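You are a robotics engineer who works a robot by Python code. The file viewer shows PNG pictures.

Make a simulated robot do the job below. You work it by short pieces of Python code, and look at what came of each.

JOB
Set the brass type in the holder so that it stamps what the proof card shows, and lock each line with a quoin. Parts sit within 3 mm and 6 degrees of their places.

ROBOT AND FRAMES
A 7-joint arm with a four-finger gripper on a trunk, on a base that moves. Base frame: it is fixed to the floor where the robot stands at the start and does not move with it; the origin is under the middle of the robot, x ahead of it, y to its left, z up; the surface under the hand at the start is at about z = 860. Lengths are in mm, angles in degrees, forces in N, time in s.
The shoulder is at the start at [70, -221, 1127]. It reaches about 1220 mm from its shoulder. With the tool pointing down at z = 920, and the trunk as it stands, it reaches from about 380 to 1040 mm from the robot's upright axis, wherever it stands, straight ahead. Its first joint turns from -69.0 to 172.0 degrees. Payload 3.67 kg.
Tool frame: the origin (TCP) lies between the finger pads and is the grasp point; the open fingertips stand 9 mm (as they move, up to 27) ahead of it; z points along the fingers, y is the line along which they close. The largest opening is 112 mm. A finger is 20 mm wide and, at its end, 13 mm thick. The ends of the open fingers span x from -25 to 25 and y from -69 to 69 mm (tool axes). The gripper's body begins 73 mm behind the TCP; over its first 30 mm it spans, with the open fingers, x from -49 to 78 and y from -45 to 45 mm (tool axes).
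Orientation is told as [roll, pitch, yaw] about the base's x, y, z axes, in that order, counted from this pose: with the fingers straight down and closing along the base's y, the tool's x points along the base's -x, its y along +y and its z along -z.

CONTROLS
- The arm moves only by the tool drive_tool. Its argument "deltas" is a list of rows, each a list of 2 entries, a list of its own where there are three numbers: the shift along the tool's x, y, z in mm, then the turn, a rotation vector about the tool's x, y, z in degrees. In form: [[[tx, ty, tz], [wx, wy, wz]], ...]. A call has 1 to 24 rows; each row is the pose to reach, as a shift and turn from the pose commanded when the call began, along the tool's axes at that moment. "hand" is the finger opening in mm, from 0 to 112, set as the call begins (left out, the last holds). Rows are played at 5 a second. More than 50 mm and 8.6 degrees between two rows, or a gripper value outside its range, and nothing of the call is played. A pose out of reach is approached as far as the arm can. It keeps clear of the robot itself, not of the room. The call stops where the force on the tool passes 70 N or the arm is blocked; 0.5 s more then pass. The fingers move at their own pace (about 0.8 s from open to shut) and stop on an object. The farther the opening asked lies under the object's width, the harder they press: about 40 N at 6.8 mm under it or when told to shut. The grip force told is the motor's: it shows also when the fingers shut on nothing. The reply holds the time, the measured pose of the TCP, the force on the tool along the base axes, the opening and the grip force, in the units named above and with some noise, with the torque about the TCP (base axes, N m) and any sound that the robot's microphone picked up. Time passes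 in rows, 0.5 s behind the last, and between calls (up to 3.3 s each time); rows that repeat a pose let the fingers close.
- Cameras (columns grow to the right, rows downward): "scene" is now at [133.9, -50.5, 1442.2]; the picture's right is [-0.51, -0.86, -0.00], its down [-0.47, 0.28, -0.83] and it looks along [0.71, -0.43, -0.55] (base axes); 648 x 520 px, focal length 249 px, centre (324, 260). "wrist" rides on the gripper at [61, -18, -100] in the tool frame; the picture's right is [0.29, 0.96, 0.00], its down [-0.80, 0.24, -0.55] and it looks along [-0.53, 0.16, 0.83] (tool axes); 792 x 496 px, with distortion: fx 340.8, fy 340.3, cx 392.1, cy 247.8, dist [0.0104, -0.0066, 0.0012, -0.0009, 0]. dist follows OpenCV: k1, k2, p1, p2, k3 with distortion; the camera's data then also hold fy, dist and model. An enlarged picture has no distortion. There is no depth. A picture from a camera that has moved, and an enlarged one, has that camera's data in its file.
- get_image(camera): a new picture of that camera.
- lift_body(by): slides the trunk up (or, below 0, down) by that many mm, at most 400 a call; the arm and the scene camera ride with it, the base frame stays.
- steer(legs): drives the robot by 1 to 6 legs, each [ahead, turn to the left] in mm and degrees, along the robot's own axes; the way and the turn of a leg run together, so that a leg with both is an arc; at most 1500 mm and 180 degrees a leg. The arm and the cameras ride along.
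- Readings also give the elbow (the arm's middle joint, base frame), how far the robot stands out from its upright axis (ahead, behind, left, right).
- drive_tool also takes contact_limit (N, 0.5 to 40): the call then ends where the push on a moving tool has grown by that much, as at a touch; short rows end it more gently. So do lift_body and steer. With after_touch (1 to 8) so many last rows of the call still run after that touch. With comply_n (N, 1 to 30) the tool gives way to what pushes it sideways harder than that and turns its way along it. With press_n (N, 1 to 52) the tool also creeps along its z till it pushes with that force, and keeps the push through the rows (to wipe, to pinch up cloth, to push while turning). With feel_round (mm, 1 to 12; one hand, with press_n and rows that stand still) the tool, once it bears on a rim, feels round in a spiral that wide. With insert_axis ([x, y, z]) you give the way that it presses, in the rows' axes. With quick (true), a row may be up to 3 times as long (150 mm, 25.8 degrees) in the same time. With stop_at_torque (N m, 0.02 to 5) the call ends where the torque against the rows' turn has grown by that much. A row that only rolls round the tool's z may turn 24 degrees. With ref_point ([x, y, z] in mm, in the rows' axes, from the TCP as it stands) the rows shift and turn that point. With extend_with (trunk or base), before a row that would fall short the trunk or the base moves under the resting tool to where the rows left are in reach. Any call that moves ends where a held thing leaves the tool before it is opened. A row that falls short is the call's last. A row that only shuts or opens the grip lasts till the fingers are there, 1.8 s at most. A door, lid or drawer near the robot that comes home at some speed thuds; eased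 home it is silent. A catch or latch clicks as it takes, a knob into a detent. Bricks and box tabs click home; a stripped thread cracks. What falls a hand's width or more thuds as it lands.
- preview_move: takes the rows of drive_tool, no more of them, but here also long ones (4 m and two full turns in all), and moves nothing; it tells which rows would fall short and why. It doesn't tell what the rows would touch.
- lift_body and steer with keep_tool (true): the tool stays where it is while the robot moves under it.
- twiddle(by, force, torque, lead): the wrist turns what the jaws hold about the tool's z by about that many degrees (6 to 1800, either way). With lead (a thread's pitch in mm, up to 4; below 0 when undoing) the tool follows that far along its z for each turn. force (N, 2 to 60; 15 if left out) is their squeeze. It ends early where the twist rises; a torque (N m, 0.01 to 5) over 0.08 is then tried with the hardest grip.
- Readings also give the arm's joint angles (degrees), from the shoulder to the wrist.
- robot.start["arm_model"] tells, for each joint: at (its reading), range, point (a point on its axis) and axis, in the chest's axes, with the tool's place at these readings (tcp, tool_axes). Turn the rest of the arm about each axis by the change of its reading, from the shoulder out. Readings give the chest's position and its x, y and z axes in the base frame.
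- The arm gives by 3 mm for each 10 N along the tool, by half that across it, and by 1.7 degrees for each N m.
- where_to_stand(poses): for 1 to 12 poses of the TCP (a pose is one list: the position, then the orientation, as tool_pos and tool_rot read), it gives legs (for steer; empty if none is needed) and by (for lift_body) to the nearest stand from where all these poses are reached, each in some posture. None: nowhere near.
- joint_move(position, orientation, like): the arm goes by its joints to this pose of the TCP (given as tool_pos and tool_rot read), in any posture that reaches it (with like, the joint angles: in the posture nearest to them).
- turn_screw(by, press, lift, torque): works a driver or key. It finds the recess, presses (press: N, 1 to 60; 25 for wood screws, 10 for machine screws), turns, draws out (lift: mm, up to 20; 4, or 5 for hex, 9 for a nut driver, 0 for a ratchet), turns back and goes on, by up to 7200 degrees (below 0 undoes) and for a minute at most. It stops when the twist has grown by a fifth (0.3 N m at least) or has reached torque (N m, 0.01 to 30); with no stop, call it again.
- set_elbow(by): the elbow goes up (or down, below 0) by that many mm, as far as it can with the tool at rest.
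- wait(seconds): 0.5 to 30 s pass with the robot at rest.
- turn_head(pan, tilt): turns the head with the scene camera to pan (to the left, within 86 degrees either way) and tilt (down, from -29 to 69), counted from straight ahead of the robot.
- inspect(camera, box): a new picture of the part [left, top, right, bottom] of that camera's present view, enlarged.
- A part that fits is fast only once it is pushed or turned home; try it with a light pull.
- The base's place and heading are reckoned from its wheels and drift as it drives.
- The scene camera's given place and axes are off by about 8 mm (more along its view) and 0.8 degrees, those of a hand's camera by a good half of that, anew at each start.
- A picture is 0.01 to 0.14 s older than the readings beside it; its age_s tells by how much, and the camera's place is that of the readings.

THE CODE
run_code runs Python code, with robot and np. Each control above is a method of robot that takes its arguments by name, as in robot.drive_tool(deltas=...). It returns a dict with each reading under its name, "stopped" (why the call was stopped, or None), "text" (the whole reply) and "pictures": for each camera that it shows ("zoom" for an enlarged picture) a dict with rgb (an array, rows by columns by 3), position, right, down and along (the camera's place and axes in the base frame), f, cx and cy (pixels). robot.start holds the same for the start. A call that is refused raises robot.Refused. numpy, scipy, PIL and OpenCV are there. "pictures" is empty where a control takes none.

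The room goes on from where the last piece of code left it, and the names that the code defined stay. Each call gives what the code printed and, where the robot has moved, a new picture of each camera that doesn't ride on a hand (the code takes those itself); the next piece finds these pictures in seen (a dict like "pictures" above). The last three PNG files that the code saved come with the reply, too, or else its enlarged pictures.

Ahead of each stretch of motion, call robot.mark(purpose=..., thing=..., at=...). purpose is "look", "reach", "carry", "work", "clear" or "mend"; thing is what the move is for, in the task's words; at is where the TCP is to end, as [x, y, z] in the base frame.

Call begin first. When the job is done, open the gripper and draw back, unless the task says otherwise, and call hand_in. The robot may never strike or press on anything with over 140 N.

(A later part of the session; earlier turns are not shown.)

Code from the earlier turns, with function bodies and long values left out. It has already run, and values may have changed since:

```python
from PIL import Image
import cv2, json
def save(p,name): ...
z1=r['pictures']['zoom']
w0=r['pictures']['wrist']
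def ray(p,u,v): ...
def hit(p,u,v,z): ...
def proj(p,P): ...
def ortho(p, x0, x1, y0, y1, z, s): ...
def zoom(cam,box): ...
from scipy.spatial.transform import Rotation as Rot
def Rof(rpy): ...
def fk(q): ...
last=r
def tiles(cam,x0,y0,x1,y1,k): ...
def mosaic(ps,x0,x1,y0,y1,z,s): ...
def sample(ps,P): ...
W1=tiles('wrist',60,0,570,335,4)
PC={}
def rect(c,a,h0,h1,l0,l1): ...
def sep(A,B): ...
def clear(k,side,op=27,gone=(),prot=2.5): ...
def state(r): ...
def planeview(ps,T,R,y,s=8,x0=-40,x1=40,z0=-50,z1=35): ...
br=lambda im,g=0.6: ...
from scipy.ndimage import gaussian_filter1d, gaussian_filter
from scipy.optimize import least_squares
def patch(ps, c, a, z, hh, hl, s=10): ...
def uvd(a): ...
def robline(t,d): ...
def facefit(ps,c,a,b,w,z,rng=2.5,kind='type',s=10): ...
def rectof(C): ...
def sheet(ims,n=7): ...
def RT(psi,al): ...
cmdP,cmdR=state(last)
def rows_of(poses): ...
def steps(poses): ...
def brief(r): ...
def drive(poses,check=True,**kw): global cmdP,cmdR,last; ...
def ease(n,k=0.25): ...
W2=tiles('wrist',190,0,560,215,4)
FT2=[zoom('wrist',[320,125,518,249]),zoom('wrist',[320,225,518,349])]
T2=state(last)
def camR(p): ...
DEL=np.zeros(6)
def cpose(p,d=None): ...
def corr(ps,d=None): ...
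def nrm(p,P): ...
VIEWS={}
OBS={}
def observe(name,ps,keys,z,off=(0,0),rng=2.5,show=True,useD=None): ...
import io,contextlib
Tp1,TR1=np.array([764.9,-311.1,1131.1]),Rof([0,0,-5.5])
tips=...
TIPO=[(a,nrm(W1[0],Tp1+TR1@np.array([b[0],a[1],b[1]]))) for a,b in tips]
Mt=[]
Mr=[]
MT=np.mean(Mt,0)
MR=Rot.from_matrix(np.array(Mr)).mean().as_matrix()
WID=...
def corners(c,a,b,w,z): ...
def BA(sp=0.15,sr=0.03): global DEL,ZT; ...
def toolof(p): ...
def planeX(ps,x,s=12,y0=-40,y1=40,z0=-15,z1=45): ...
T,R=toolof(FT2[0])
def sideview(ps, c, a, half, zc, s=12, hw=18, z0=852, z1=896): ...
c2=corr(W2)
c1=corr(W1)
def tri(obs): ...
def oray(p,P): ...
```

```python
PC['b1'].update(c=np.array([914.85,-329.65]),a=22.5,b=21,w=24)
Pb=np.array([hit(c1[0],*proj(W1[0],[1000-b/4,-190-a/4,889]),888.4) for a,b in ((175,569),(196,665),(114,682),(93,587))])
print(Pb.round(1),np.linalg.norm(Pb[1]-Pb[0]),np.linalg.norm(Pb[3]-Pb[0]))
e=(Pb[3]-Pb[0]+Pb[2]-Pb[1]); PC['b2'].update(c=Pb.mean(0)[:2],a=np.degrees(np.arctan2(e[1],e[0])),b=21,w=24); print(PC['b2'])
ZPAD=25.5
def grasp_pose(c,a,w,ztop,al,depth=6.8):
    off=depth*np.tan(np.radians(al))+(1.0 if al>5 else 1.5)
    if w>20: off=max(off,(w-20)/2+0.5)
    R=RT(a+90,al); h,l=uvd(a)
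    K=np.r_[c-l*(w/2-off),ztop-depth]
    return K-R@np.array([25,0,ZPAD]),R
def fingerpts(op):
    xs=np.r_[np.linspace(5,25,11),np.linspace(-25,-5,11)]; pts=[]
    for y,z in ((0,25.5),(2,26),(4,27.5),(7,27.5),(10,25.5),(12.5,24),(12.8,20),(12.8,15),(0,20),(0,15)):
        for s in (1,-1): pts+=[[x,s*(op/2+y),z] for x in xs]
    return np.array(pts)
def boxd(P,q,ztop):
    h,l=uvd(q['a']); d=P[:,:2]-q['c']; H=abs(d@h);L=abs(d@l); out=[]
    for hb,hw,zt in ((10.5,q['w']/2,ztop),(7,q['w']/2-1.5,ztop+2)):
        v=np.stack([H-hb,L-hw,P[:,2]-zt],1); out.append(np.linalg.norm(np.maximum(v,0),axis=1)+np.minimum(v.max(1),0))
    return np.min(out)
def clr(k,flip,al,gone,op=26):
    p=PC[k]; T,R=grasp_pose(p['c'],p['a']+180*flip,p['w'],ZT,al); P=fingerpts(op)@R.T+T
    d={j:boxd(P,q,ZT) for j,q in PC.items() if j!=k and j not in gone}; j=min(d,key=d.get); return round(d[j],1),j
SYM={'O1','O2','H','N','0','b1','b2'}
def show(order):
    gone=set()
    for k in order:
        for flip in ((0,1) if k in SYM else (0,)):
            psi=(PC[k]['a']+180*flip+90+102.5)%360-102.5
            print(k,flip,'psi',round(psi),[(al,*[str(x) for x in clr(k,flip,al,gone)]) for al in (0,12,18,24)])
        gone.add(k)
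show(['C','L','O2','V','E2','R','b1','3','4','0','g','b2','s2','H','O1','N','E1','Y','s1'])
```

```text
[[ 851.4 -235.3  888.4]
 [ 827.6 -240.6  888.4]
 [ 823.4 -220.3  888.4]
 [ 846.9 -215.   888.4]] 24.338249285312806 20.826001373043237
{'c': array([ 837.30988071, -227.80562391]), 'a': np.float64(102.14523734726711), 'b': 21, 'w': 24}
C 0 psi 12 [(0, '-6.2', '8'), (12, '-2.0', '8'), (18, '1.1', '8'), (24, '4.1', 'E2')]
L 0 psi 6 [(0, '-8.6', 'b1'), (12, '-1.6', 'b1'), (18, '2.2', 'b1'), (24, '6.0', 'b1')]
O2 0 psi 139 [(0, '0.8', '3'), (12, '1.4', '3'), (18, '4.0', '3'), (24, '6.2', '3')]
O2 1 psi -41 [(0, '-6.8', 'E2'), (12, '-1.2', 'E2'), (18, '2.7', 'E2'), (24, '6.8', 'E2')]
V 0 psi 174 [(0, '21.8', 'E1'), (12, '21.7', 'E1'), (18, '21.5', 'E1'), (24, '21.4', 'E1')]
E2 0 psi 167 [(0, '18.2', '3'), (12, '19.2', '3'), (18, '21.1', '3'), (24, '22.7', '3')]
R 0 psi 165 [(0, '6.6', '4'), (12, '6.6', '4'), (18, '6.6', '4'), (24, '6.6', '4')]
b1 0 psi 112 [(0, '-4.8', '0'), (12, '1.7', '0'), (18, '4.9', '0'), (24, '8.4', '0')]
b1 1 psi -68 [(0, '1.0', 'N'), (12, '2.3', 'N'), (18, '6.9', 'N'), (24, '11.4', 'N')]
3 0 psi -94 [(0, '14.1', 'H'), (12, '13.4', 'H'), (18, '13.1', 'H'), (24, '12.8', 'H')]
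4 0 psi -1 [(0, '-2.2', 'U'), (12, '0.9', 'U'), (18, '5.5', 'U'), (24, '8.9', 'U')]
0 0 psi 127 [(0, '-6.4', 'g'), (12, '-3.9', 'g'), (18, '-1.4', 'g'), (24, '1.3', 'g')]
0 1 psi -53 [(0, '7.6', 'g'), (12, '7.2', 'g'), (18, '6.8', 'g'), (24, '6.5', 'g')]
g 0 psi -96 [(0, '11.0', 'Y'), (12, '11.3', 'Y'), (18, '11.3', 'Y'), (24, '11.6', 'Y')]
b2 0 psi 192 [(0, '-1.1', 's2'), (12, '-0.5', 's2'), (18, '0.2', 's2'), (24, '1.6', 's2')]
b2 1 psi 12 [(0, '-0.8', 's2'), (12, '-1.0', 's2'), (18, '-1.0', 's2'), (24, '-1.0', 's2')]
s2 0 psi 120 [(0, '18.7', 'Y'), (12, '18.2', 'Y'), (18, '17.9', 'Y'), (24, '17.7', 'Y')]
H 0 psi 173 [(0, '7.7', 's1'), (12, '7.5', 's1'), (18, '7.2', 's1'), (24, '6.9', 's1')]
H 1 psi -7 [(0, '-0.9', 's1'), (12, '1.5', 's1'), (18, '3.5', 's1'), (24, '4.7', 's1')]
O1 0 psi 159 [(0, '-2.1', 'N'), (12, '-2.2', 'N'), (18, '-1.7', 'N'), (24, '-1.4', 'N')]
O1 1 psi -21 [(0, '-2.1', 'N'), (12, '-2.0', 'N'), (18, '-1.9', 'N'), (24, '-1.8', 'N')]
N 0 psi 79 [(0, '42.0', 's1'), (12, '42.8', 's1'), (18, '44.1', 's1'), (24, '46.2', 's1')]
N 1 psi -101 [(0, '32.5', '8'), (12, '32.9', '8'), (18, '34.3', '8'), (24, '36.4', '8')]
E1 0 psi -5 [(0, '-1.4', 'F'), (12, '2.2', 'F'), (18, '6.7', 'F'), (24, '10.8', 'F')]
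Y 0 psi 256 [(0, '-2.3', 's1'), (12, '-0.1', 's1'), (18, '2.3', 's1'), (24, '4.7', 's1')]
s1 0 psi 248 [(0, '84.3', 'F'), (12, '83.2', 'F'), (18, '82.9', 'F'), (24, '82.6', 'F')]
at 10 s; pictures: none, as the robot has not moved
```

```python
def show(order,als=(12,20,24)):
    gone=set()
    for k in order:
        for flip in ((0,1) if k in SYM else (0,)):
            psi=(PC[k]['a']+180*flip+90+130)%360-130
            print(k,flip,'psi',round(psi),[(al,*[str(x) for x in clr(k,flip,al,gone)]) for al in als])
        gone.add(k)
show(['b1','3','4','0','g','s1','H','O2','N','E1','Y','s2','b2','C','L','O1','V','E2','R'])
sc=seen['scene']
cz=zoom('scene',[215,190,345,294]); save(cz,'card.png')
# card corners from the two scene views
z1c={'tl':(62,111),'tr':(516,61),'bl':(125,467),'br':(563,391)}
print(hit(z1,125,467,860),hit(z1,563,391,860))
for z in (1000,1020,1040,1060): a,b=hit(z1,62,111,z),hit(z1,516,61,z); print(z,a.round(),b.round(),np.linalg.norm(a-b).round())
print(np.linalg.norm(hit(z1,125,467,860)-hit(z1,563,391,860)))
```

```text
b1 0 psi 112 [(12, '1.7', '0'), (20, '6.0', '0'), (24, '8.4', '0')]
b1 1 psi -68 [(12, '2.3', 'N'), (20, '8.3', 'N'), (24, '11.4', 'N')]
3 0 psi -94 [(12, '0.2', 'L'), (20, '0.3', 'L'), (24, '0.3', 'L')]
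4 0 psi -1 [(12, '0.9', 'U'), (20, '5.8', 'R'), (24, '6.2', 'R')]
0 0 psi 127 [(12, '-3.9', 'g'), (20, '-0.4', 'g'), (24, '1.3', 'g')]
0 1 psi -53 [(12, '7.2', 'g'), (20, '6.7', 'g'), (24, '6.5', 'g')]
g 0 psi -96 [(12, '11.3', 'Y'), (20, '11.4', 'Y'), (24, '11.6', 'Y')]
s1 0 psi -112 [(12, '-2.4', 'H'), (20, '1.7', 'H'), (24, '4.1', 'H')]
H 0 psi 173 [(12, '16.3', 'L'), (20, '15.9', 'L'), (24, '15.7', 'L')]
H 1 psi -7 [(12, '-3.3', 'L'), (20, '0.3', 'L'), (24, '2.1', 'L')]
O2 0 psi 139 [(12, '16.8', 'R'), (20, '16.9', 'R'), (24, '16.9', 'R')]
O2 1 psi -41 [(12, '-1.2', 'E2'), (20, '4.0', 'E2'), (24, '6.8', 'E2')]
N 0 psi 79 [(12, '13.4', 'O1'), (20, '12.9', 'O1'), (24, '12.8', 'O1')]
N 1 psi -101 [(12, '1.0', 'O1'), (20, '3.5', 'O1'), (24, '4.7', 'O1')]
E1 0 psi -5 [(12, '2.2', 'F'), (20, '8.0', 'F'), (24, '10.8', 'F')]
Y 0 psi -104 [(12, '13.6', 's2'), (20, '13.8', 's2'), (24, '13.8', 's2')]
s2 0 psi 120 [(12, '-4.1', 'b2'), (20, '-0.4', 'b2'), (24, '1.4', 'b2')]
b2 0 psi 192 [(12, '36.1', 'V'), (20, '35.7', 'V'), (24, '35.6', 'V')]
b2 1 psi 12 [(12, '23.2', 'V'), (20, '25.8', 'V'), (24, '27.7', 'V')]
C 0 psi 12 [(12, '-2.0', '8'), (20, '2.3', '8'), (24, '4.1', 'E2')]
L 0 psi 6 [(12, '27.1', 'E2'), (20, '27.1', 'E2'), (24, '27.1', 'E2')]
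O1 0 psi 159 [(12, '-2.0', 'E2'), (20, '2.4', 'E2'), (24, '4.8', 'E2')]
O1 1 psi -21 [(12, '17.2', '8'), (20, '17.4', '8'), (24, '17.4', '8')]
V 0 psi 174 [(12, '28.7', 'G'), (20, '28.3', 'G'), (24, '28.2', 'G')]
E2 0 psi 167 [(12, '24.5', 'R'), (20, '25.4', '8'), (24, '25.2', '8')]
R 0 psi 165 [(12, '34.0', 'U'), (20, '33.6', 'U'), (24, '33.4', 'U')]
[1023.13302432 -388.12090269  860.        ] [ 947.34428578 -743.78365578  860.        ]
1000 [1416. -510. 1000.] [1325. -964. 1000.] 463.0
1020 [1358. -489. 1020.] [1271. -923. 1020.] 442.0
1040 [1300. -469. 1040.] [1218. -881. 1040.] 421.0
1060 [1242. -448. 1060.] [1164. -840. 1060.] 400.0
363.64808102002456
at 10 s; pictures: card.png
```

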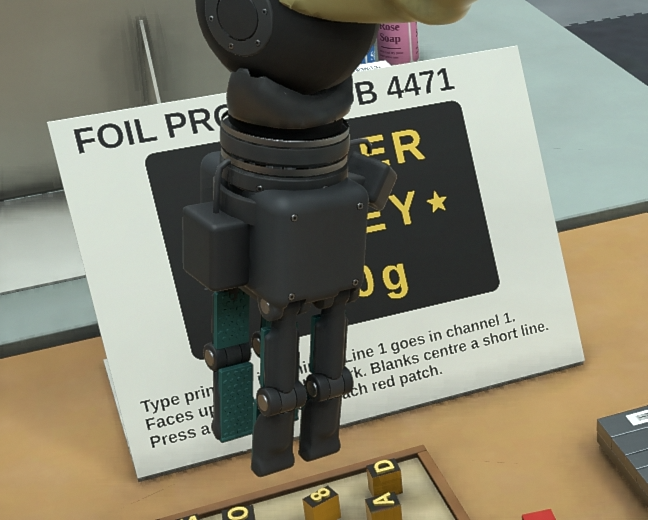

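```python
KP=np.array([25,0,ZPAD])
def ss(x): x=np.clip(x,0,1); return x*x*(3-2*x)
def trap(x,k=0.3):
    t=np.clip(x,0,1); v=1/(1-k)
    return np.where(t<k,v*t*t/(2*k),np.where(t>1-k,1-v*(1-t)**2/(2*k),v*(t-k/2)))
def psial(R,near):
    y=R[:,1]; psi=np.degrees(np.arctan2(-y[0],y[1])); psi=near+(psi-near+180)%360-180
    return psi,np.degrees(np.arcsin(-R[2,0]))
cmdpsi=95.
def travel(T1,R1,psi1,apex=None,n0=0,n1=0,n=None,**kw):
    """arc of the fingertip corner; n0 / n1 rows at the ends only rise / sink"""
    global cmdpsi
    psi0,al0=psial(cmdR,cmdpsi); psi1,al1=psial(R1,psi1)
    K0=cmdP+cmdR@KP; K1=T1+R1@KP
    E0=Rot.from_matrix(cmdR@RT(psi0,al0).T).as_rotvec(); E1=Rot.from_matrix(R1@RT(psi1,al1).T).as_rotvec()
    if n is None: n=int(np.clip(np.ceil(max(np.linalg.norm(K1-K0)/30,abs(psi1-psi0)/6.0,5))+n0+n1,6,24))
    poses=[]
    for i in range(1,n+1):
        h=float(trap((i-n0)/(n-n0-n1),0.28)); K=K0+(K1-K0)*h
        if apex is None: K[2]=K0[2]+(K1[2]-K0[2])*float(trap(i/n))
        else: K[2]=K0[2]+(apex-K0[2])*float(ss(i/(n0+2.)))-(apex-K1[2])*float(ss((i-(n-n1-3.))/(n1+3.)))
        R=Rot.from_rotvec(E0*(1-h)+E1*h).as_matrix()@RT(psi0+(psi1-psi0)*h,al0+(al1-al0)*h)
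        poses.append((K-R@KP,R))
    r=drive(poses,**kw); cmdpsi=psial(cmdR,psi1)[0]; return r
def roi(P,k=4):
    # enlarged wrist picture centred on world point P
    p=corr([robot.get_image(camera='wrist')['pictures']['wrist']])[0]; u,v=proj(p,P)
    w,h=792/k,496/k; a=min(max(u-w/2,0),792-w); b=min(max(v-h/2,0),496-h)
    return zoom('wrist',[a,b,a+w,b+h])
p=PC['C']; T,R=grasp_pose(p['c'],p['a'],p['w'],ZT,24)
robot.mark(purpose='reach',thing='type C',at=[float(x) for x in T])
r=travel(T+[0,0,22],R,12,hand=26)
rr=robot.get_image(camera='wrist'); w3=rr['pictures']['wrist']; save(w3,'w3.png')
Tc,Rc=toolof(w3); print('cam-derived tool',Tc.round(2),(Tc-cmdP).round(2),Rot.from_matrix(Rc@cmdR.T).as_rotvec(degrees=True).round(2))
```

```text
t=13.5 tool_pos=[865.3, -451.7, 937.7] tool_rot=[-0.2, -24.1, 12.2] wrist_force=[-0.6, 0.5, 0.2] wrist_torque=[0.01, 0.02, 0.03] grip_width=26.1 grip_force=0.0 joint angles=[146.5, 13.1, 3.8, 117.1, -25.9, -7.8, 0.5] stopped=None | joints allow a turn about the tool's z of=[260.0, -210.0]
   err [0.44 0.24 0.79] [-0.16 -0.14 -0.09] steps 11.0 8.3 14
cam-derived tool [ 865.28 -449.56  936.85] [ 0.42  2.38 -0.05] [-0.15 -0.13  0.02]
at 14 s; pictures: scene, w3.png
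```

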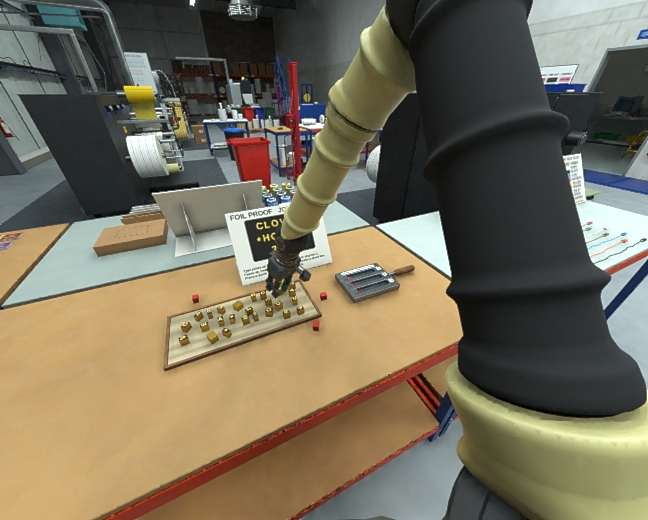

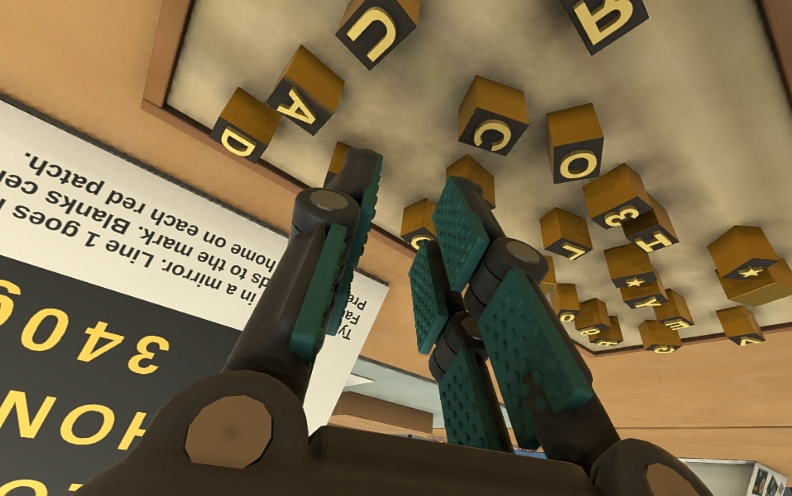

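```python
def overlay(p,polys,name,k=2):
    q=corr([p])[0]; im=cv2.resize(np.asarray(p['rgb']).astype(np.uint8),None,fx=k,fy=k,interpolation=cv2.INTER_CUBIC)
    for P in polys:
        if (((P-q['position'])@q['along'])<20).any(): continue
        u=(proj(q,P)+0.5)*k-0.5; cv2.polylines(im,[np.round(u*8).astype(np.int32)],True,(255,0,255),1,cv2.LINE_AA,3)
    Image.fromarray(im).save(name)
pads=[np.array([[25,s*13,25.5],[5,s*13,25.5],[5,s*13,0],[25,s*13,0]])@Rc.T+Tc for s in (1,-1)]
overlay(w3,[corners(q['c'],q['a'],21,q['w'],ZT) for q in PC.values()]+pads,'ov.png')
print(PC['C'], Tc+Rc@KP, corr([w3])[0]['position'])
```

```text
{'c': array([ 856.55921448, -453.7348509 ]), 'a': np.float64(-77.78961272032699), 'b': 21, 'w': 16} [ 853.17514947 -452.28609743  903.36981237] [ 774.26128157 -491.69585844  998.720329  ]
at 14 s; pictures: ov.png
```

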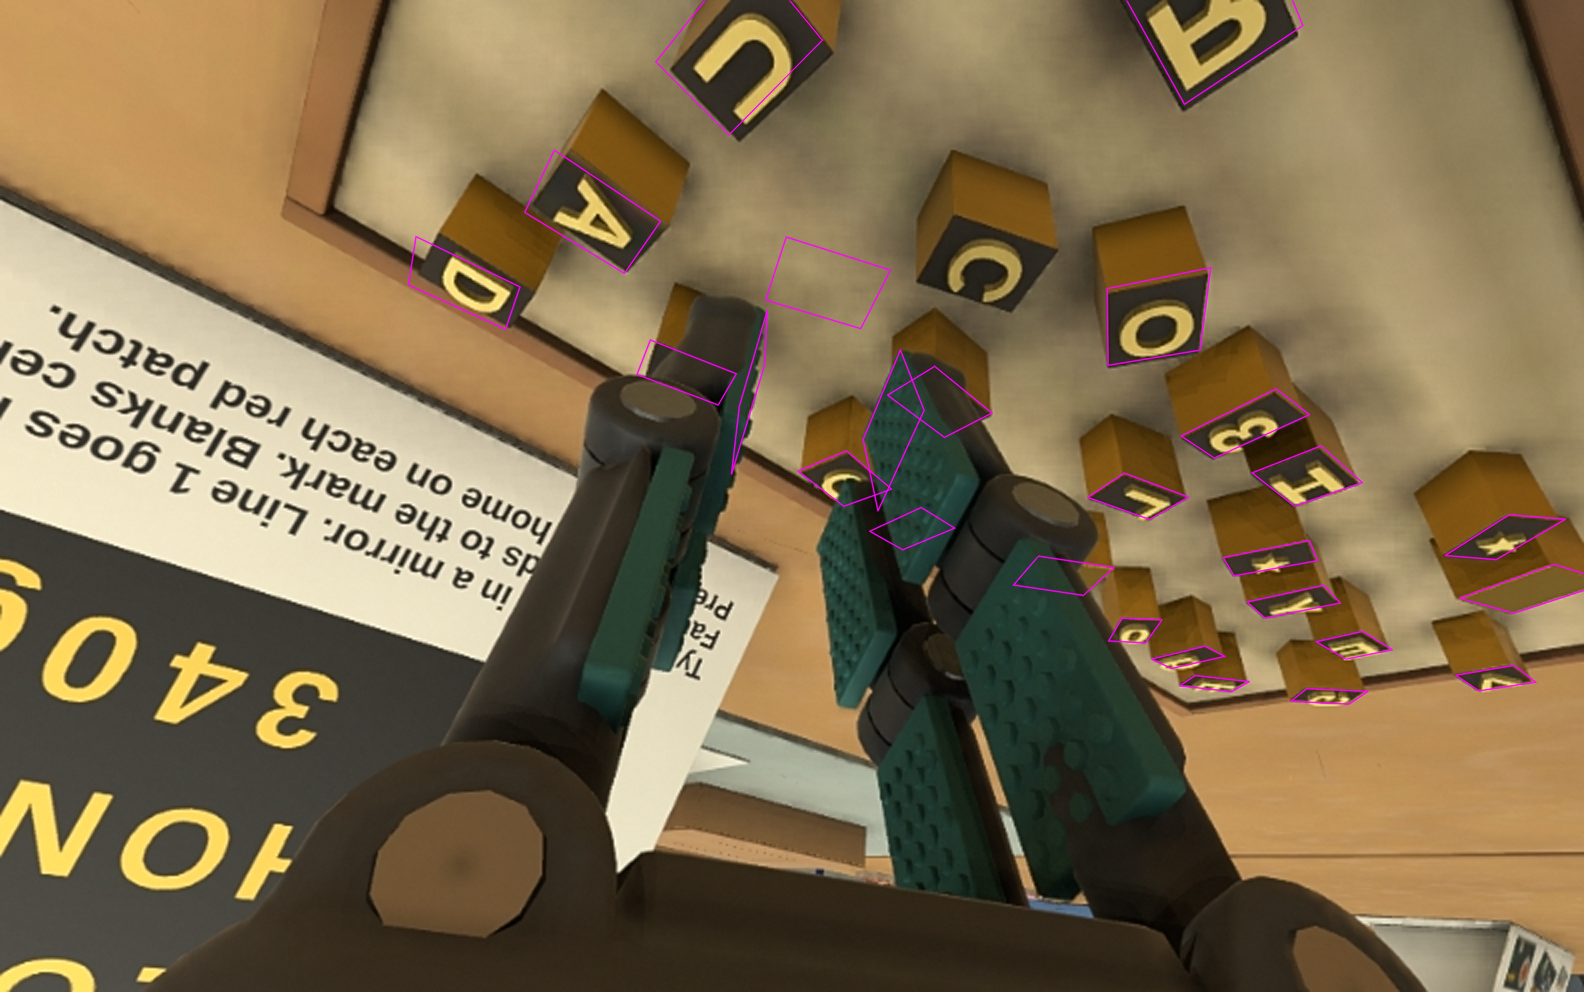

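```python
print(last['text'])
W3=tiles('wrist',200,0,680,260,4)
c3=corr(W3); cw=corr([w3])[0]
Pc=np.array([hit(cw,a/2,b/2,ZT) for a,b in ((957,243),(1057,250),(1012,311),(917,285))]); print(Pc.round(1))
Image.fromarray(mosaic(c3,790,930,-540,-330,ZT,6)).save('o1.png')
s=zoom('scene',[230,255,338,341]); save(s,'s.png')
```

```text
t: 13.5
tool_pos: [865.3, -451.7, 937.7]
tool_rot: [-0.2, -24.1, 12.2]
wrist_force: [-0.6, 0.5, 0.2]
wrist_torque: [0.01, 0.02, 0.03]
grip_width: 26.1
grip_force: 0.0
joint angles: [146.5, 13.1, 3.8, 117.1, -25.9, -7.8, 0.5]
elbow: [495.1, -516.0, 1528.8]
joints allow a turn about the tool's z of: [260.0, -210.0]
trunk travel left (down, up): [-575.0, 265.0]
robot x, y, heading: [151.5, -141.3, -5.8]
stands out: [779.0, 280.0, 300.0, 409.0]
chest position: [153.3, -141.4, 1126.5]
chest axes: [[0.9951, -0.0986, -0.0001], [0.0986, 0.9951, -0.0001], [0.0001, 0.0001, 1.0]]
head pan, tilt: [-30.9, 33.6]
[[ 835.1 -438.2  888.2]
 [ 826.7 -422.4  888.2]
 [ 841.6 -419.1  888.2]
 [ 846.7 -438.5  888.2]]
at 14 s; pictures: o1.png, s.png
```

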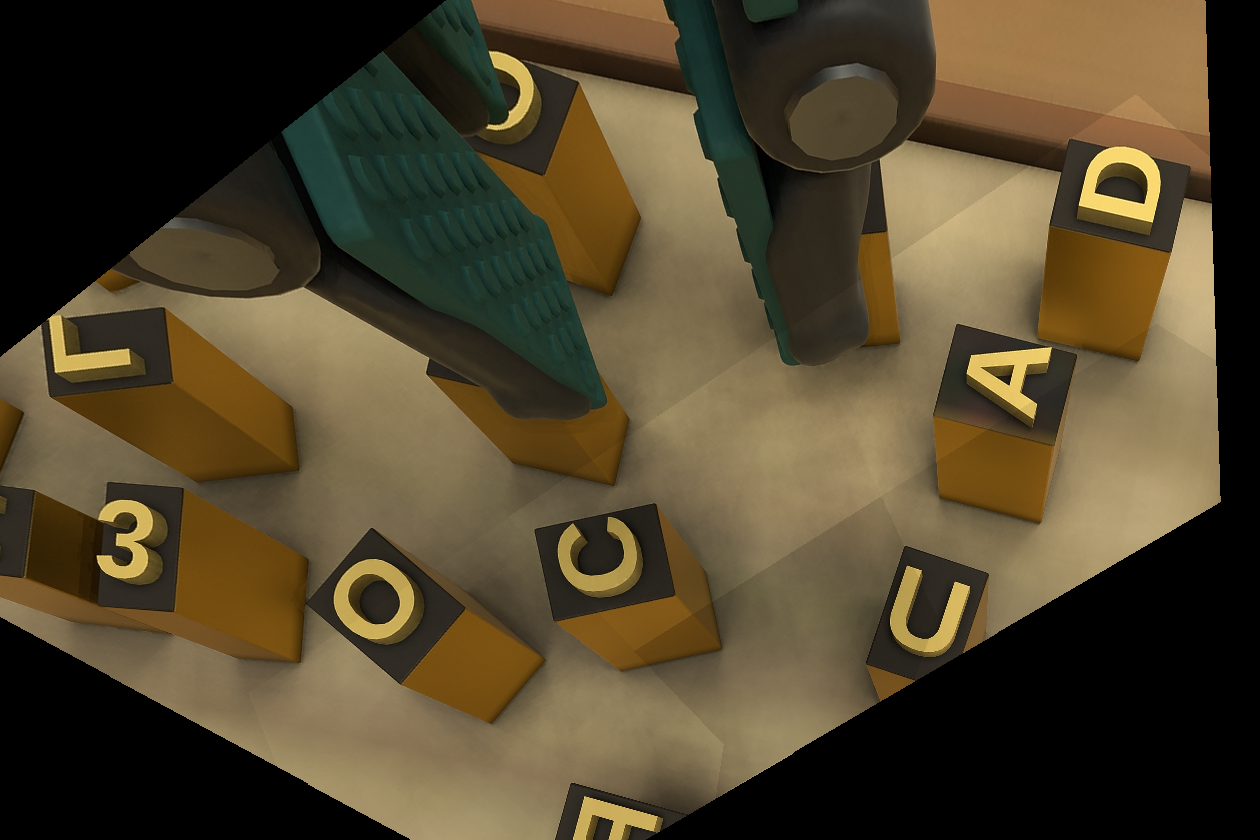

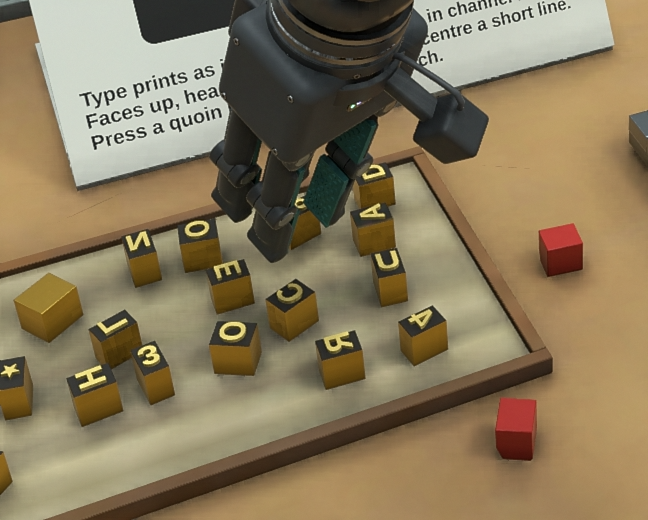

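```python
OBS[('W2','C0')]=OBS.pop(('W2','C')); PC['C0']=dict(PC['C']); WID['C0']=16
for k,(a,b,an) in {'C':(604,562,-78),'A':(1005,384,-104),'D':(1119,196,77),'U':(927,618,-18)}.items(): PC[k].update(c=np.array([930-b/6,-330-a/6]),a=an,b=21,w=WID[k])
observe('W3',W3,['C','O2','L','3','A','D','U'],ZT,rng=1.5)
vn=BA(0.5,0.08)
C0=PC.pop('C0'); OBS.pop(('W2','C0'))
for k in ['C','O2','L','3']: print(k,PC[k])
for al in (12,20,24,28): print(al,[clr('C',0,al,set(),op) for op in (24,25,26)])
```

```text
W3 C [ 836.35 -430.73] -77.9 20.81 15.82 1.0 True
W3 O2 [ 829.09 -394.25] 49.4 20.78 16.83 1.0 True
W3 L [ 871.38 -347.75] -83.5 20.78 12.85 0.86 True
W3 3 [ 838.92 -353.24] 174.9 20.82 13.1 0.51 True
W3 A [ 865.9  -497.45] -104.5 20.85 15.91 0.95 True
W3 D [ 897.45 -516.61] 77.1 20.88 14.87 0.65 True
W3 U [ 826.97 -484.46] -18.4 20.84 14.84 0.6 True
DEL [-1.82 -5.38 -0.27  0.07  0.3  -0.05] sd [0.36 0.65 1.   0.07 0.13 0.11 1.14] ztop 888.63 scale 0.998 bias -0.05 slope [0.0008 0.0003] tip [ 9.96 56.1   8.41] rms 0.58
cam in tool [ 64.45 -22.31 -97.04]
{'W1': [0.4, 0.19, -0.04, -0.0, 0.01, 0.04], 'W2': [-0.02, 0.33, -0.03, -0.03, -0.03, -0.02], 'W3': [-0.37, -1.01, 0.07, 0.03, -0.05, 0.0]}
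C {'c': array([ 835.841772 , -431.7456423]), 'a': np.float64(-77.87795219816385), 'b': 21, 'w': 16}
O2 {'c': array([ 828.54019007, -395.14360518]), 'a': np.float64(49.393963857659294), 'b': 21, 'w': 17}
L {'c': array([ 871.05007005, -348.34573222]), 'a': np.float64(-83.55376182024212), 'b': 21, 'w': 13}
3 {'c': array([ 838.40745861, -354.04262472]), 'a': np.float64(175.56754569164272), 'b': 21, 'w': 13}
12 [(np.float64(-1.6), 'E2'), (np.float64(-1.6), 'E2'), (np.float64(-1.4), 'E2')]
20 [(np.float64(-0.3), 'O2'), (np.float64(-0.3), 'O2'), (np.float64(-0.4), 'O2')]
24 [(np.float64(-0.1), 'O2'), (np.float64(-0.4), 'O2'), (np.float64(-0.7), 'O2')]
28 [(np.float64(-0.1), 'O2'), (np.float64(-0.4), 'O2'), (np.float64(-0.8), 'O2')]
at 14 s; pictures: sheet.png
```

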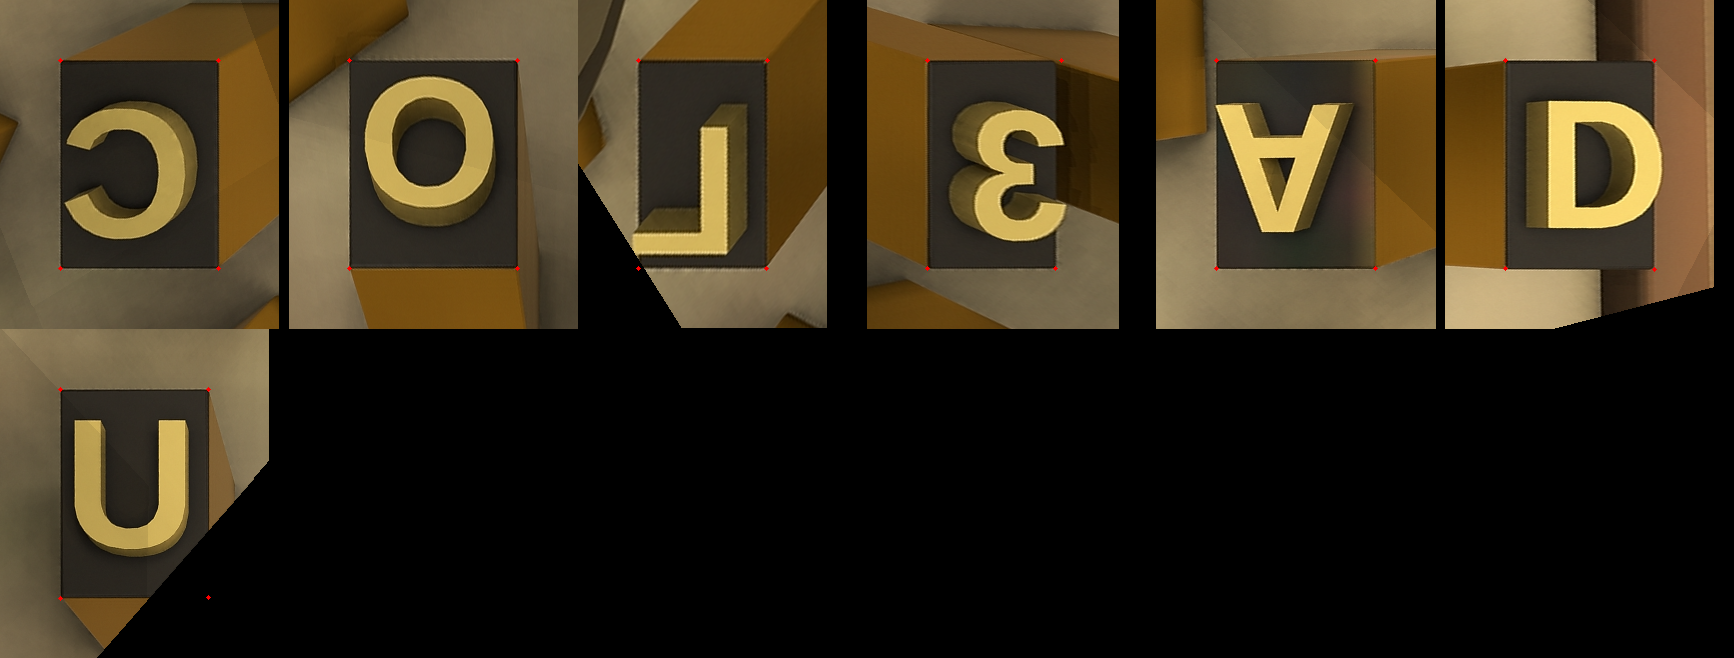

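```python
Image.fromarray(planeX(W3,25)).save('f.png')
p=PC['C']; h,l=uvd(p['a']); T,R=grasp_pose(p['c']+0.65*h,p['a'],p['w'],ZT,24)
robot.mark(purpose='reach',thing='type C',at=[float(x) for x in T])
r=travel(T+[0,0,13],R,12,n=6,hand=24)
W4=[zoom('wrist',[325,90,523,214])]+[zoom('wrist',[420,70,618,194])]
save(W4[0],'z.png')
Image.fromarray(planeX(W4,25)).save('f2.png')
Tc,Rc=toolof(W4[0]); print('cam-derived tool',Tc.round(2),(Tc-cmdP).round(2),Rot.from_matrix(Rc@cmdR.T).as_rotvec(degrees=True).round(2))
```

```text
t=15.0 tool_pos=[845.3, -430.4, 927.8] tool_rot=[-0.1, -24.1, 12.2] wrist_force=[-0.2, 0.9, -0.1] wrist_torque=[-0.02, -0.03, 0.02] grip_width=23.6 grip_force=0.0 joint angles=[147.0, 10.3, 3.8, 120.4, -24.8, -4.5, 1.9] stopped=None | joints allow a turn about the tool's z of=[260.0, -220.0]
   err [ 1.02  0.2  -0.49] [-0.07 -0.12  0.04] steps 7.2 0.0 6
cam-derived tool [ 845.13 -429.16  928.56] [0.85 1.44 0.27] [-0.12 -0.12  0.02]
at 15 s; pictures: scene, f.png, z.png, f2.png
```

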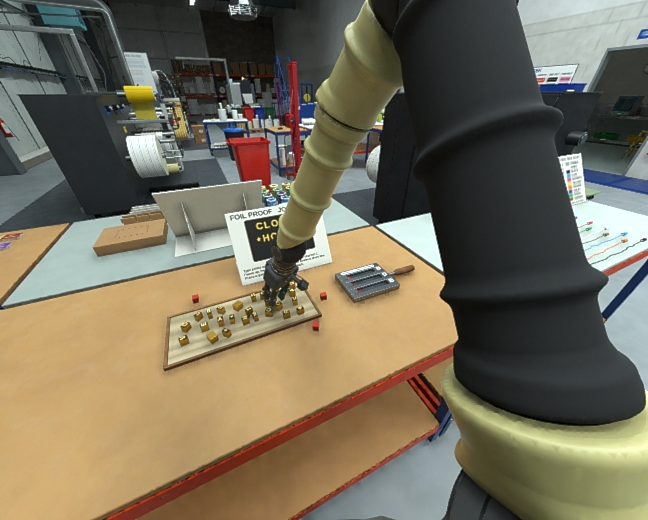

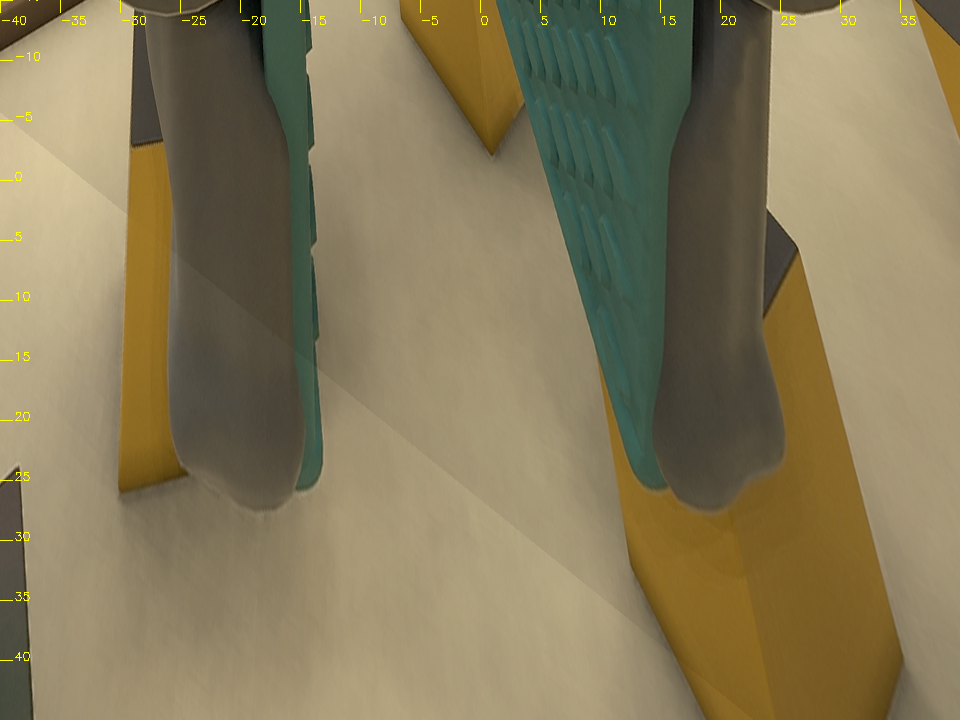

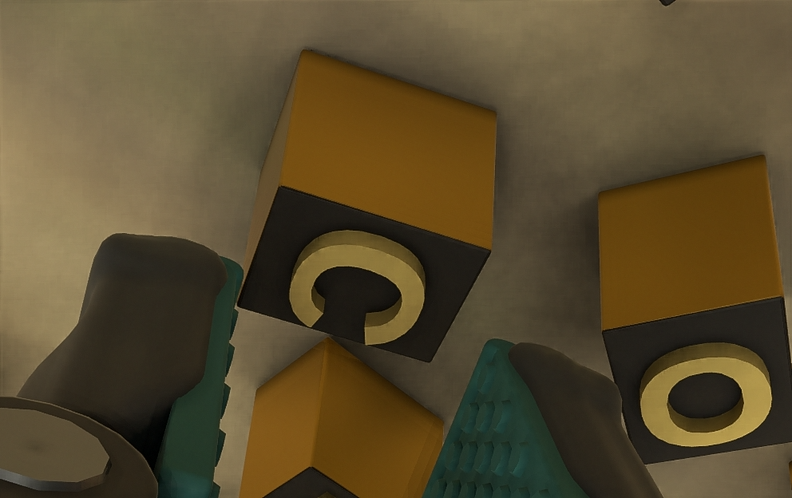

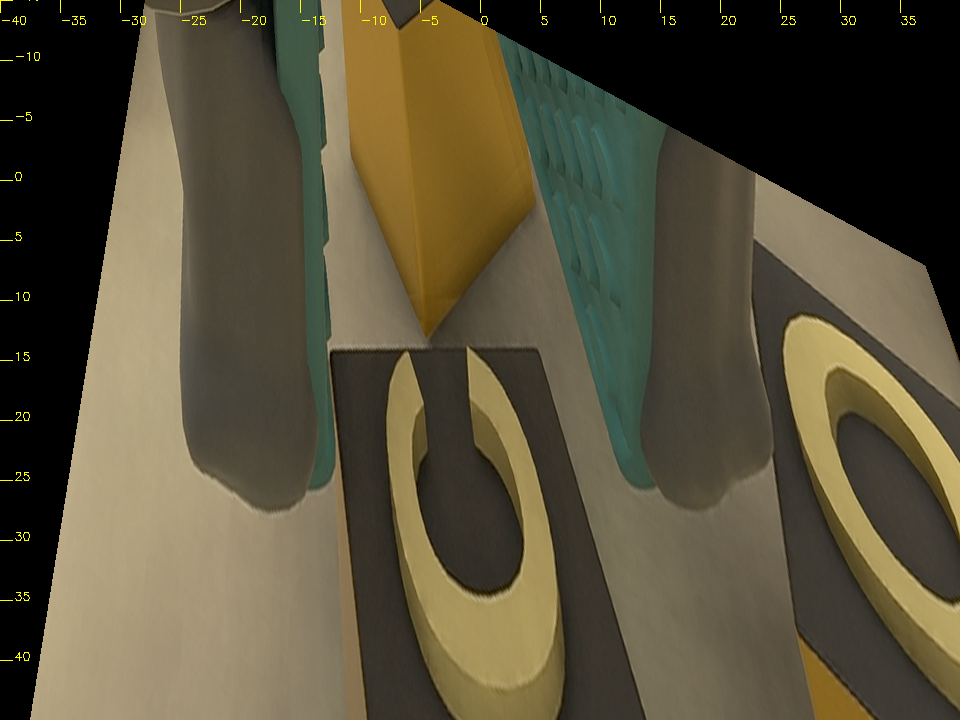

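```python
YM=-0.3
def Rz(a): return Rot.from_euler('z',a,degrees=True).as_matrix()
def occl(o,P,boxes):
    # boxes: (R,t,lo,hi); True where the segment o->P passes a box
    out=np.zeros(len(P),bool)
    for R,t,lo,hi in boxes:
        a=(o-t)@R; d=(P-t)@R-a
        with np.errstate(divide='ignore',invalid='ignore'):
            t0=(np.array(lo)-a)/d; t1=(np.array(hi)-a)/d
        tn=np.minimum(t0,t1).max(1); tf=np.maximum(t0,t1).min(1)
        out|=(tn<tf)&(tn<0.998)&(tf>0)
    return out
def fingerboxes(p,op):
    T,R=toolof(p); out=[]
    for x0,x1 in ((4.3,25.9),(-25.7,-4.3)):
        out+=[(R,T,[x0,YM+op/2-0.5,-80],[x1,YM+op/2+13.6,28.3]),(R,T,[x0,YM-op/2-13.6,-80],[x1,YM-op/2+0.4,28.3])]
    return out
HT=20.8
def boxedges(b,w,h,o):
    # box frame: x head, y left, z up, origin at the top centre; o camera in box frame
    V=lambda s,t,u:np.array([s*b/2,t*w/2,-h*u]); E=[]
    vis={('x',s):s*o[0]>b/2+1 for s in (1,-1)}; vis.update({('y',s):s*o[1]>w/2+1 for s in (1,-1)})
    for s in (1,-1):
        E.append((V(s,-1,0),V(s,1,0))); E.append((V(-1,s,0),V(1,s,0)))
        if vis[('x',s)]: E.append((V(s,-1,1),V(s,1,1)))
        if vis[('y',s)]: E.append((V(-1,s,1),V(1,s,1)))
        for t in (1,-1):
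            if vis[('x',s)] or vis[('y',t)]: E.append((V(s,t,0),V(s,t,1)))
    return E
def edgefit(p,R,t,E,boxes=(),srot=(3,3,3),st=(3,3,3),rngs=(2.0,1.0,0.5,0.35),self_boxes=(),step=0.4,gmin=2.0,name=None,quiet=False):
    """p uncorrected picture; model edges E in the object's frame; returns refined R,t"""
    q=corr([p])[0]; o=q['position']; img=gaussian_filter(np.asarray(p['rgb']).astype(np.float32),(0.7,0.7,0)); H,W=img.shape[:2]
    R0_,t0_=R.copy(),t.copy(); x=np.zeros(6)
    pose=lambda x:(Rot.from_rotvec(x[3:],degrees=True).as_matrix()@R0_,t0_+x[:3])
    S=[];D=[];ID=[]
    for i,(a,b) in enumerate(E):
        L=np.linalg.norm(b-a); s=np.arange(0.8,L-0.8,step); S.append(a+np.outer(s,(b-a)/L)); D.append(np.tile((b-a)/L,(len(s),1))); ID+=[i]*len(s)
    S=np.vstack(S);D=np.vstack(D);ID=np.array(ID)
    for rg in rngs:
        R,t=pose(x); P=S@R.T+t; u=proj(q,P); tn=proj(q,P+0.1*D@R.T)-u; tn/=np.linalg.norm(tn,axis=1)[:,None]; n=np.stack([-tn[:,1],tn[:,0]],1)
        ppm=q['f']/((P-o)@q['along']); m=int(np.ceil(rg*np.median(ppm)))+2; ds=np.arange(-m,m+.01,0.5)
        ok=~occl(o,P,list(boxes)+[(R,t,lo,hi) for lo,hi in self_boxes])&(u[:,0]>m)&(u[:,0]<W-m-1)&(u[:,1]>m)&(u[:,1]<H-m-1)
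        U=u[:,None,:]+ds[None,:,None]*n[:,None,:]
        pr=sum(cv2.remap(img,(U[...,0]+k*tn[:,None,0]).astype(np.float32),(U[...,1]+k*tn[:,None,1]).astype(np.float32),cv2.INTER_LINEAR) for k in (-1.5,0,1.5))/3
        g=np.linalg.norm(np.gradient(pr,axis=1),axis=2)*2
        j=np.argmax((g*np.exp(-0.5*(ds/(m*0.9))**2))[:,2:-2],1)+2; ii=np.arange(len(j))
        gw=np.stack([g[ii,j+k] for k in range(-2,3)],1); gw=np.maximum(gw-0.5*gw.max(1,keepdims=True),0)
        d=ds[j]+0.5*(gw@np.arange(-2,3))/np.maximum(gw.sum(1),1e-6); ok&=g[ii,j]>gmin
        tgt=u+d[:,None]*n
        def f(x):
            R,t=pose(x); e=((proj(q,S[ok]@R.T+t)-tgt[ok])*n[ok]).sum(1)/ppm[ok]
            sc=max(rg*0.15,0.05); e=np.sign(e)*np.sqrt(np.log1p((e/sc)**2))*sc/0.15
            return np.r_[e,x[:3]/st,x[3:]/srot]
        x=least_squares(f,x,diff_step=None,x_scale=1.0).x
    R,t=pose(x); e=((proj(q,S@R.T+t)-tgt)*n).sum(1)/ppm; inl=ok&(abs(e)<0.12)
    if not quiet: print('   fit',x.round(2),'pts',ok.sum(),'inl',inl.sum(),'rms',np.sqrt(np.mean(e[inl]**2)).round(3),'per edge',[(int((ok&(ID==i)).sum()),round(float(np.median(e[ok&(ID==i)])),2)) for i in range(len(E)) if (ok&(ID==i)).sum()>2])
    im=br(np.asarray(p['rgb']),0.8).copy()
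    for k in np.where(ok)[0][::2]: cv2.circle(im,tuple(int(round(v)) for v in proj(q,S[k]@R.T+t)),1,(0,255,0) if inl[k] else (255,0,255),-1)
    return R,t,im,inl.sum()/max(ok.sum(),1)
def glyphbox(k): return [] if k[0] in 'bq' else [([-7.2 if k!='g' else -10.6,-WID[k]/2+1,0.05],[7.2,WID[k]/2-1,2.3])]
def otherboxes(skip,src=None,z=None):
    return [(Rz(q['a']),np.r_[q['c'],ZT],[-10.8,-q['w']/2-.3,-HT],[10.8,q['w']/2+.3,2]) for j,q in PC.items() if j not in skip]
def fitpiece(p,k,R,t,op,boxes=(),**kw):
    o=(corr([p])[0]['position']-t)@R
    return edgefit(p,R,t,boxedges(BODY,WID[k]-0.1,HT,o),fingerboxes(p,op)+list(boxes),self_boxes=glyphbox(k),**kw)
BODY=20.9
ims=[]
for pic,k in ((W4[0],'C'),(W4[1],'C'),(W4[1],'O2')):
    q=PC[k]; R_,t_,im,fr=fitpiece(pic,k,Rz(q['a']),np.r_[q['c'],ZT],24,otherboxes({k}),srot=(0.15,0.15,3)); ims.append(im)
    print(k,t_.round(2),Rot.from_matrix(R_).as_euler('xyz',degrees=True).round(2),'rel K',(Rz(12.1).T@(t_-(Tc+Rc@KP))).round(2))
Image.fromarray(sheet(ims[::2],2)).save('z.png')
```

```text
fit [ 0.35  0.2   0.36 -0.08  0.03  0.03] pts 330 inl 289 rms 0.023 per edge [(26, 0.02), (11, -0.0), (36, 0.19), (27, 0.0), (48, 0.0), (36, 0.02), (49, -0.0), (49, -0.01), (48, 0.02)]
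C [ 836.19 -431.54  888.98] [-4.000e-02 -8.000e-02 -7.784e+01] rel K [ 3.17 -0.37 -6.09]
   fit [ 0.15  0.07  0.67 -0.03 -0.01  0.17] pts 142 inl 142 rms 0.021 per edge [(5, -0.01), (36, 0.02), (25, -0.01), (28, -0.0), (48, 0.01)]
C [ 835.99 -431.68  889.29] [-0.000e+00 -3.000e-02 -7.771e+01] rel K [ 2.95 -0.46 -5.78]
   fit [ 0.29  0.2   0.47 -0.09  0.05  0.07] pts 219 inl 219 rms 0.015 per edge [(39, 0.01), (39, -0.01), (6, -0.01), (39, 0.01), (48, 0.02), (48, -0.01)]
O2 [ 828.83 -394.94  889.1 ] [-2.000e-02  1.000e-01  4.946e+01] rel K [ 3.65 36.96 -5.97]
at 15 s; pictures: z.png
```

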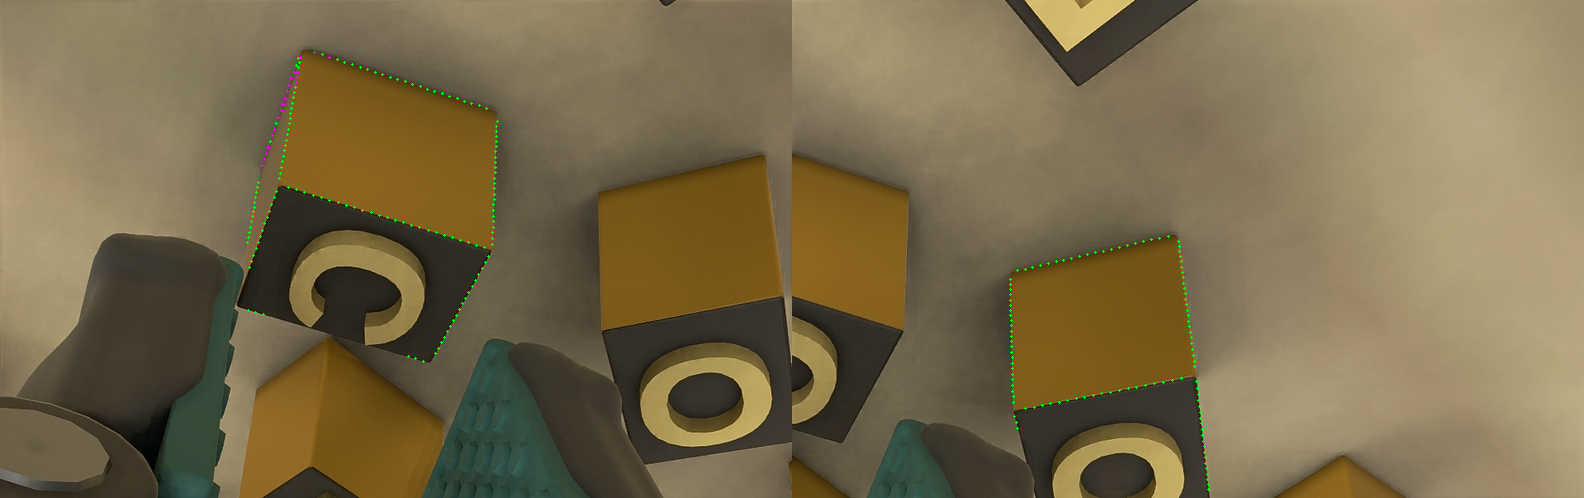

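```python
def line(d,n=4,dR=None,about=None,hold=0,**kw):
    """straight move by world vector d, with an optional small turn dR about the tool point 'about'"""
    about=KP if about is None else about; A=cmdP+cmdR@about; poses=[]
    rv=np.zeros(3) if dR is None else Rot.from_matrix(dR).as_rotvec()
    for s in ss(np.arange(1,n+1)/n) if n>2 else np.arange(1,n+1)/n:
        R=Rot.from_rotvec(rv*s).as_matrix()@cmdR; poses.append((A+np.array(d)*s-R@about,R))
    return drive(poses+[poses[-1]]*hold,**kw)
def path(ds,dR=None,about=None,fr=None,**kw):
    about=KP if about is None else about; A=cmdP+cmdR@about; poses=[]
    rv=np.zeros(3) if dR is None else Rot.from_matrix(dR).as_rotvec()
    for i,d in enumerate(ds):
        R=Rot.from_rotvec(rv*(1 if fr is None else fr[min(i,len(fr)-1)])).as_matrix()@cmdR; poses.append((A+np.array(d)-R@about,R))
    return drive(poses,**kw)
d=Rz(12.1)@np.array([-0.9,-0.95,0])
r=path([d+[0,0,-1],d+[0,0,-4],d+[0,0,-8],d+[0,0,-11.3],d+[0,0,-12.8]],contact_limit=5)
if not r['stopped']:
    z=zoom('wrist',[325,90,523,214]); save(z,'z0.png')
    r=path([[0,0,0]]*2,hand=16)
    G1=zoom('wrist',[325,90,523,214]); save(G1,'z1.png')
```

```text
t=16.6 tool_pos=[843.5, -431.4, 920.3] tool_rot=[-0.1, -24.1, 12.2] wrist_force=[-0.6, -0.1, 0.4] wrist_torque=[0.0, 0.01, -0.01] grip_width=23.6 grip_force=0.0 joint angles=[146.1, 10.2, 3.5, 120.6, -24.8, -3.5, 1.8] stopped=stopped in row 5: the force on the tool changed by as much as was asked; the commanded pose now lies on the row's line, as far along as the tool got | joints allow a turn about the tool's z of=[270.0, -220.0] | stopped in row 5=the force on the tool changed by as much as was asked; the commanded pose now lies on the row's line, as far along as the tool got
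   err [0. 0. 0.] [0. 0. 0.] steps 4.0 0.0 5
at 17 s; pictures: scene
```

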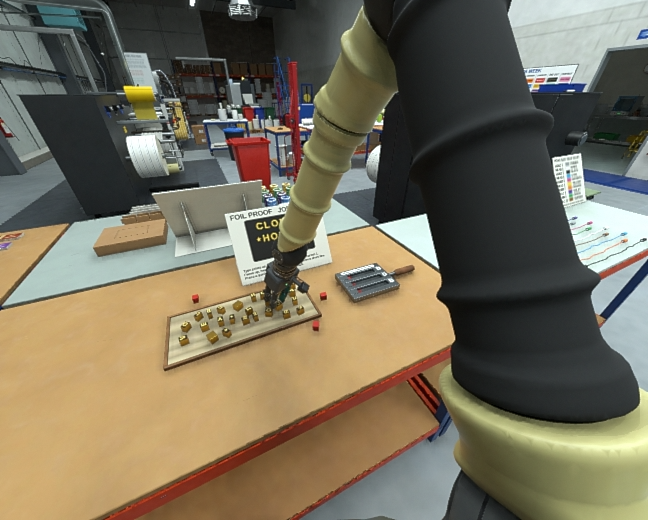

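```python
W5=[zoom('wrist',[325,100,523,224]),zoom('wrist',[420,90,618,214])]
Tc,Rc=toolof(W5[0]); ims=[]
for pic,k in ((W5[0],'C'),(W5[1],'O2')):
    q=PC[k]; R_,t_,im,fr=fitpiece(pic,k,Rz(q['a']),np.r_[q['c'],ZT],24,otherboxes({k}),srot=(2,2,3)); ims.append(im)
    print(k,t_.round(2),Rot.from_matrix(R_).as_euler('xyz',degrees=True).round(2),'rel K',(Rz(12.1).T@(t_-(Tc+Rc@KP))).round(2))
Image.fromarray(sheet(ims,2)).save('z.png'); Image.fromarray(planeX(W5,25)).save('f2.png'); print(Tc)
```

```text
fit [ 0.24  0.05 -0.43  0.12  0.18  0.42] pts 289 inl 277 rms 0.038 per edge [(14, 0.01), (8, 0.09), (36, 0.05), (48, 0.01), (36, 0.03), (49, -0.0), (49, -0.01), (48, 0.04)]
C [ 836.08 -431.69  888.2 ] [ -0.15   0.15 -77.45] rel K [ 4.98 -0.16  2.19]
   fit [-0.11  0.43 -0.33 -0.33  0.06 -0.14] pts 191 inl 191 rms 0.013 per edge [(42, 0.0), (31, -0.0), (39, 0.0), (48, 0.01), (31, 0.0)]
O2 [ 828.43 -394.71  888.3 ] [-0.17  0.29 49.25] rel K [ 5.25 37.6   2.29]
[ 843.25968889 -429.82310167  919.49885931]
at 17 s; pictures: z.png, f2.png
```

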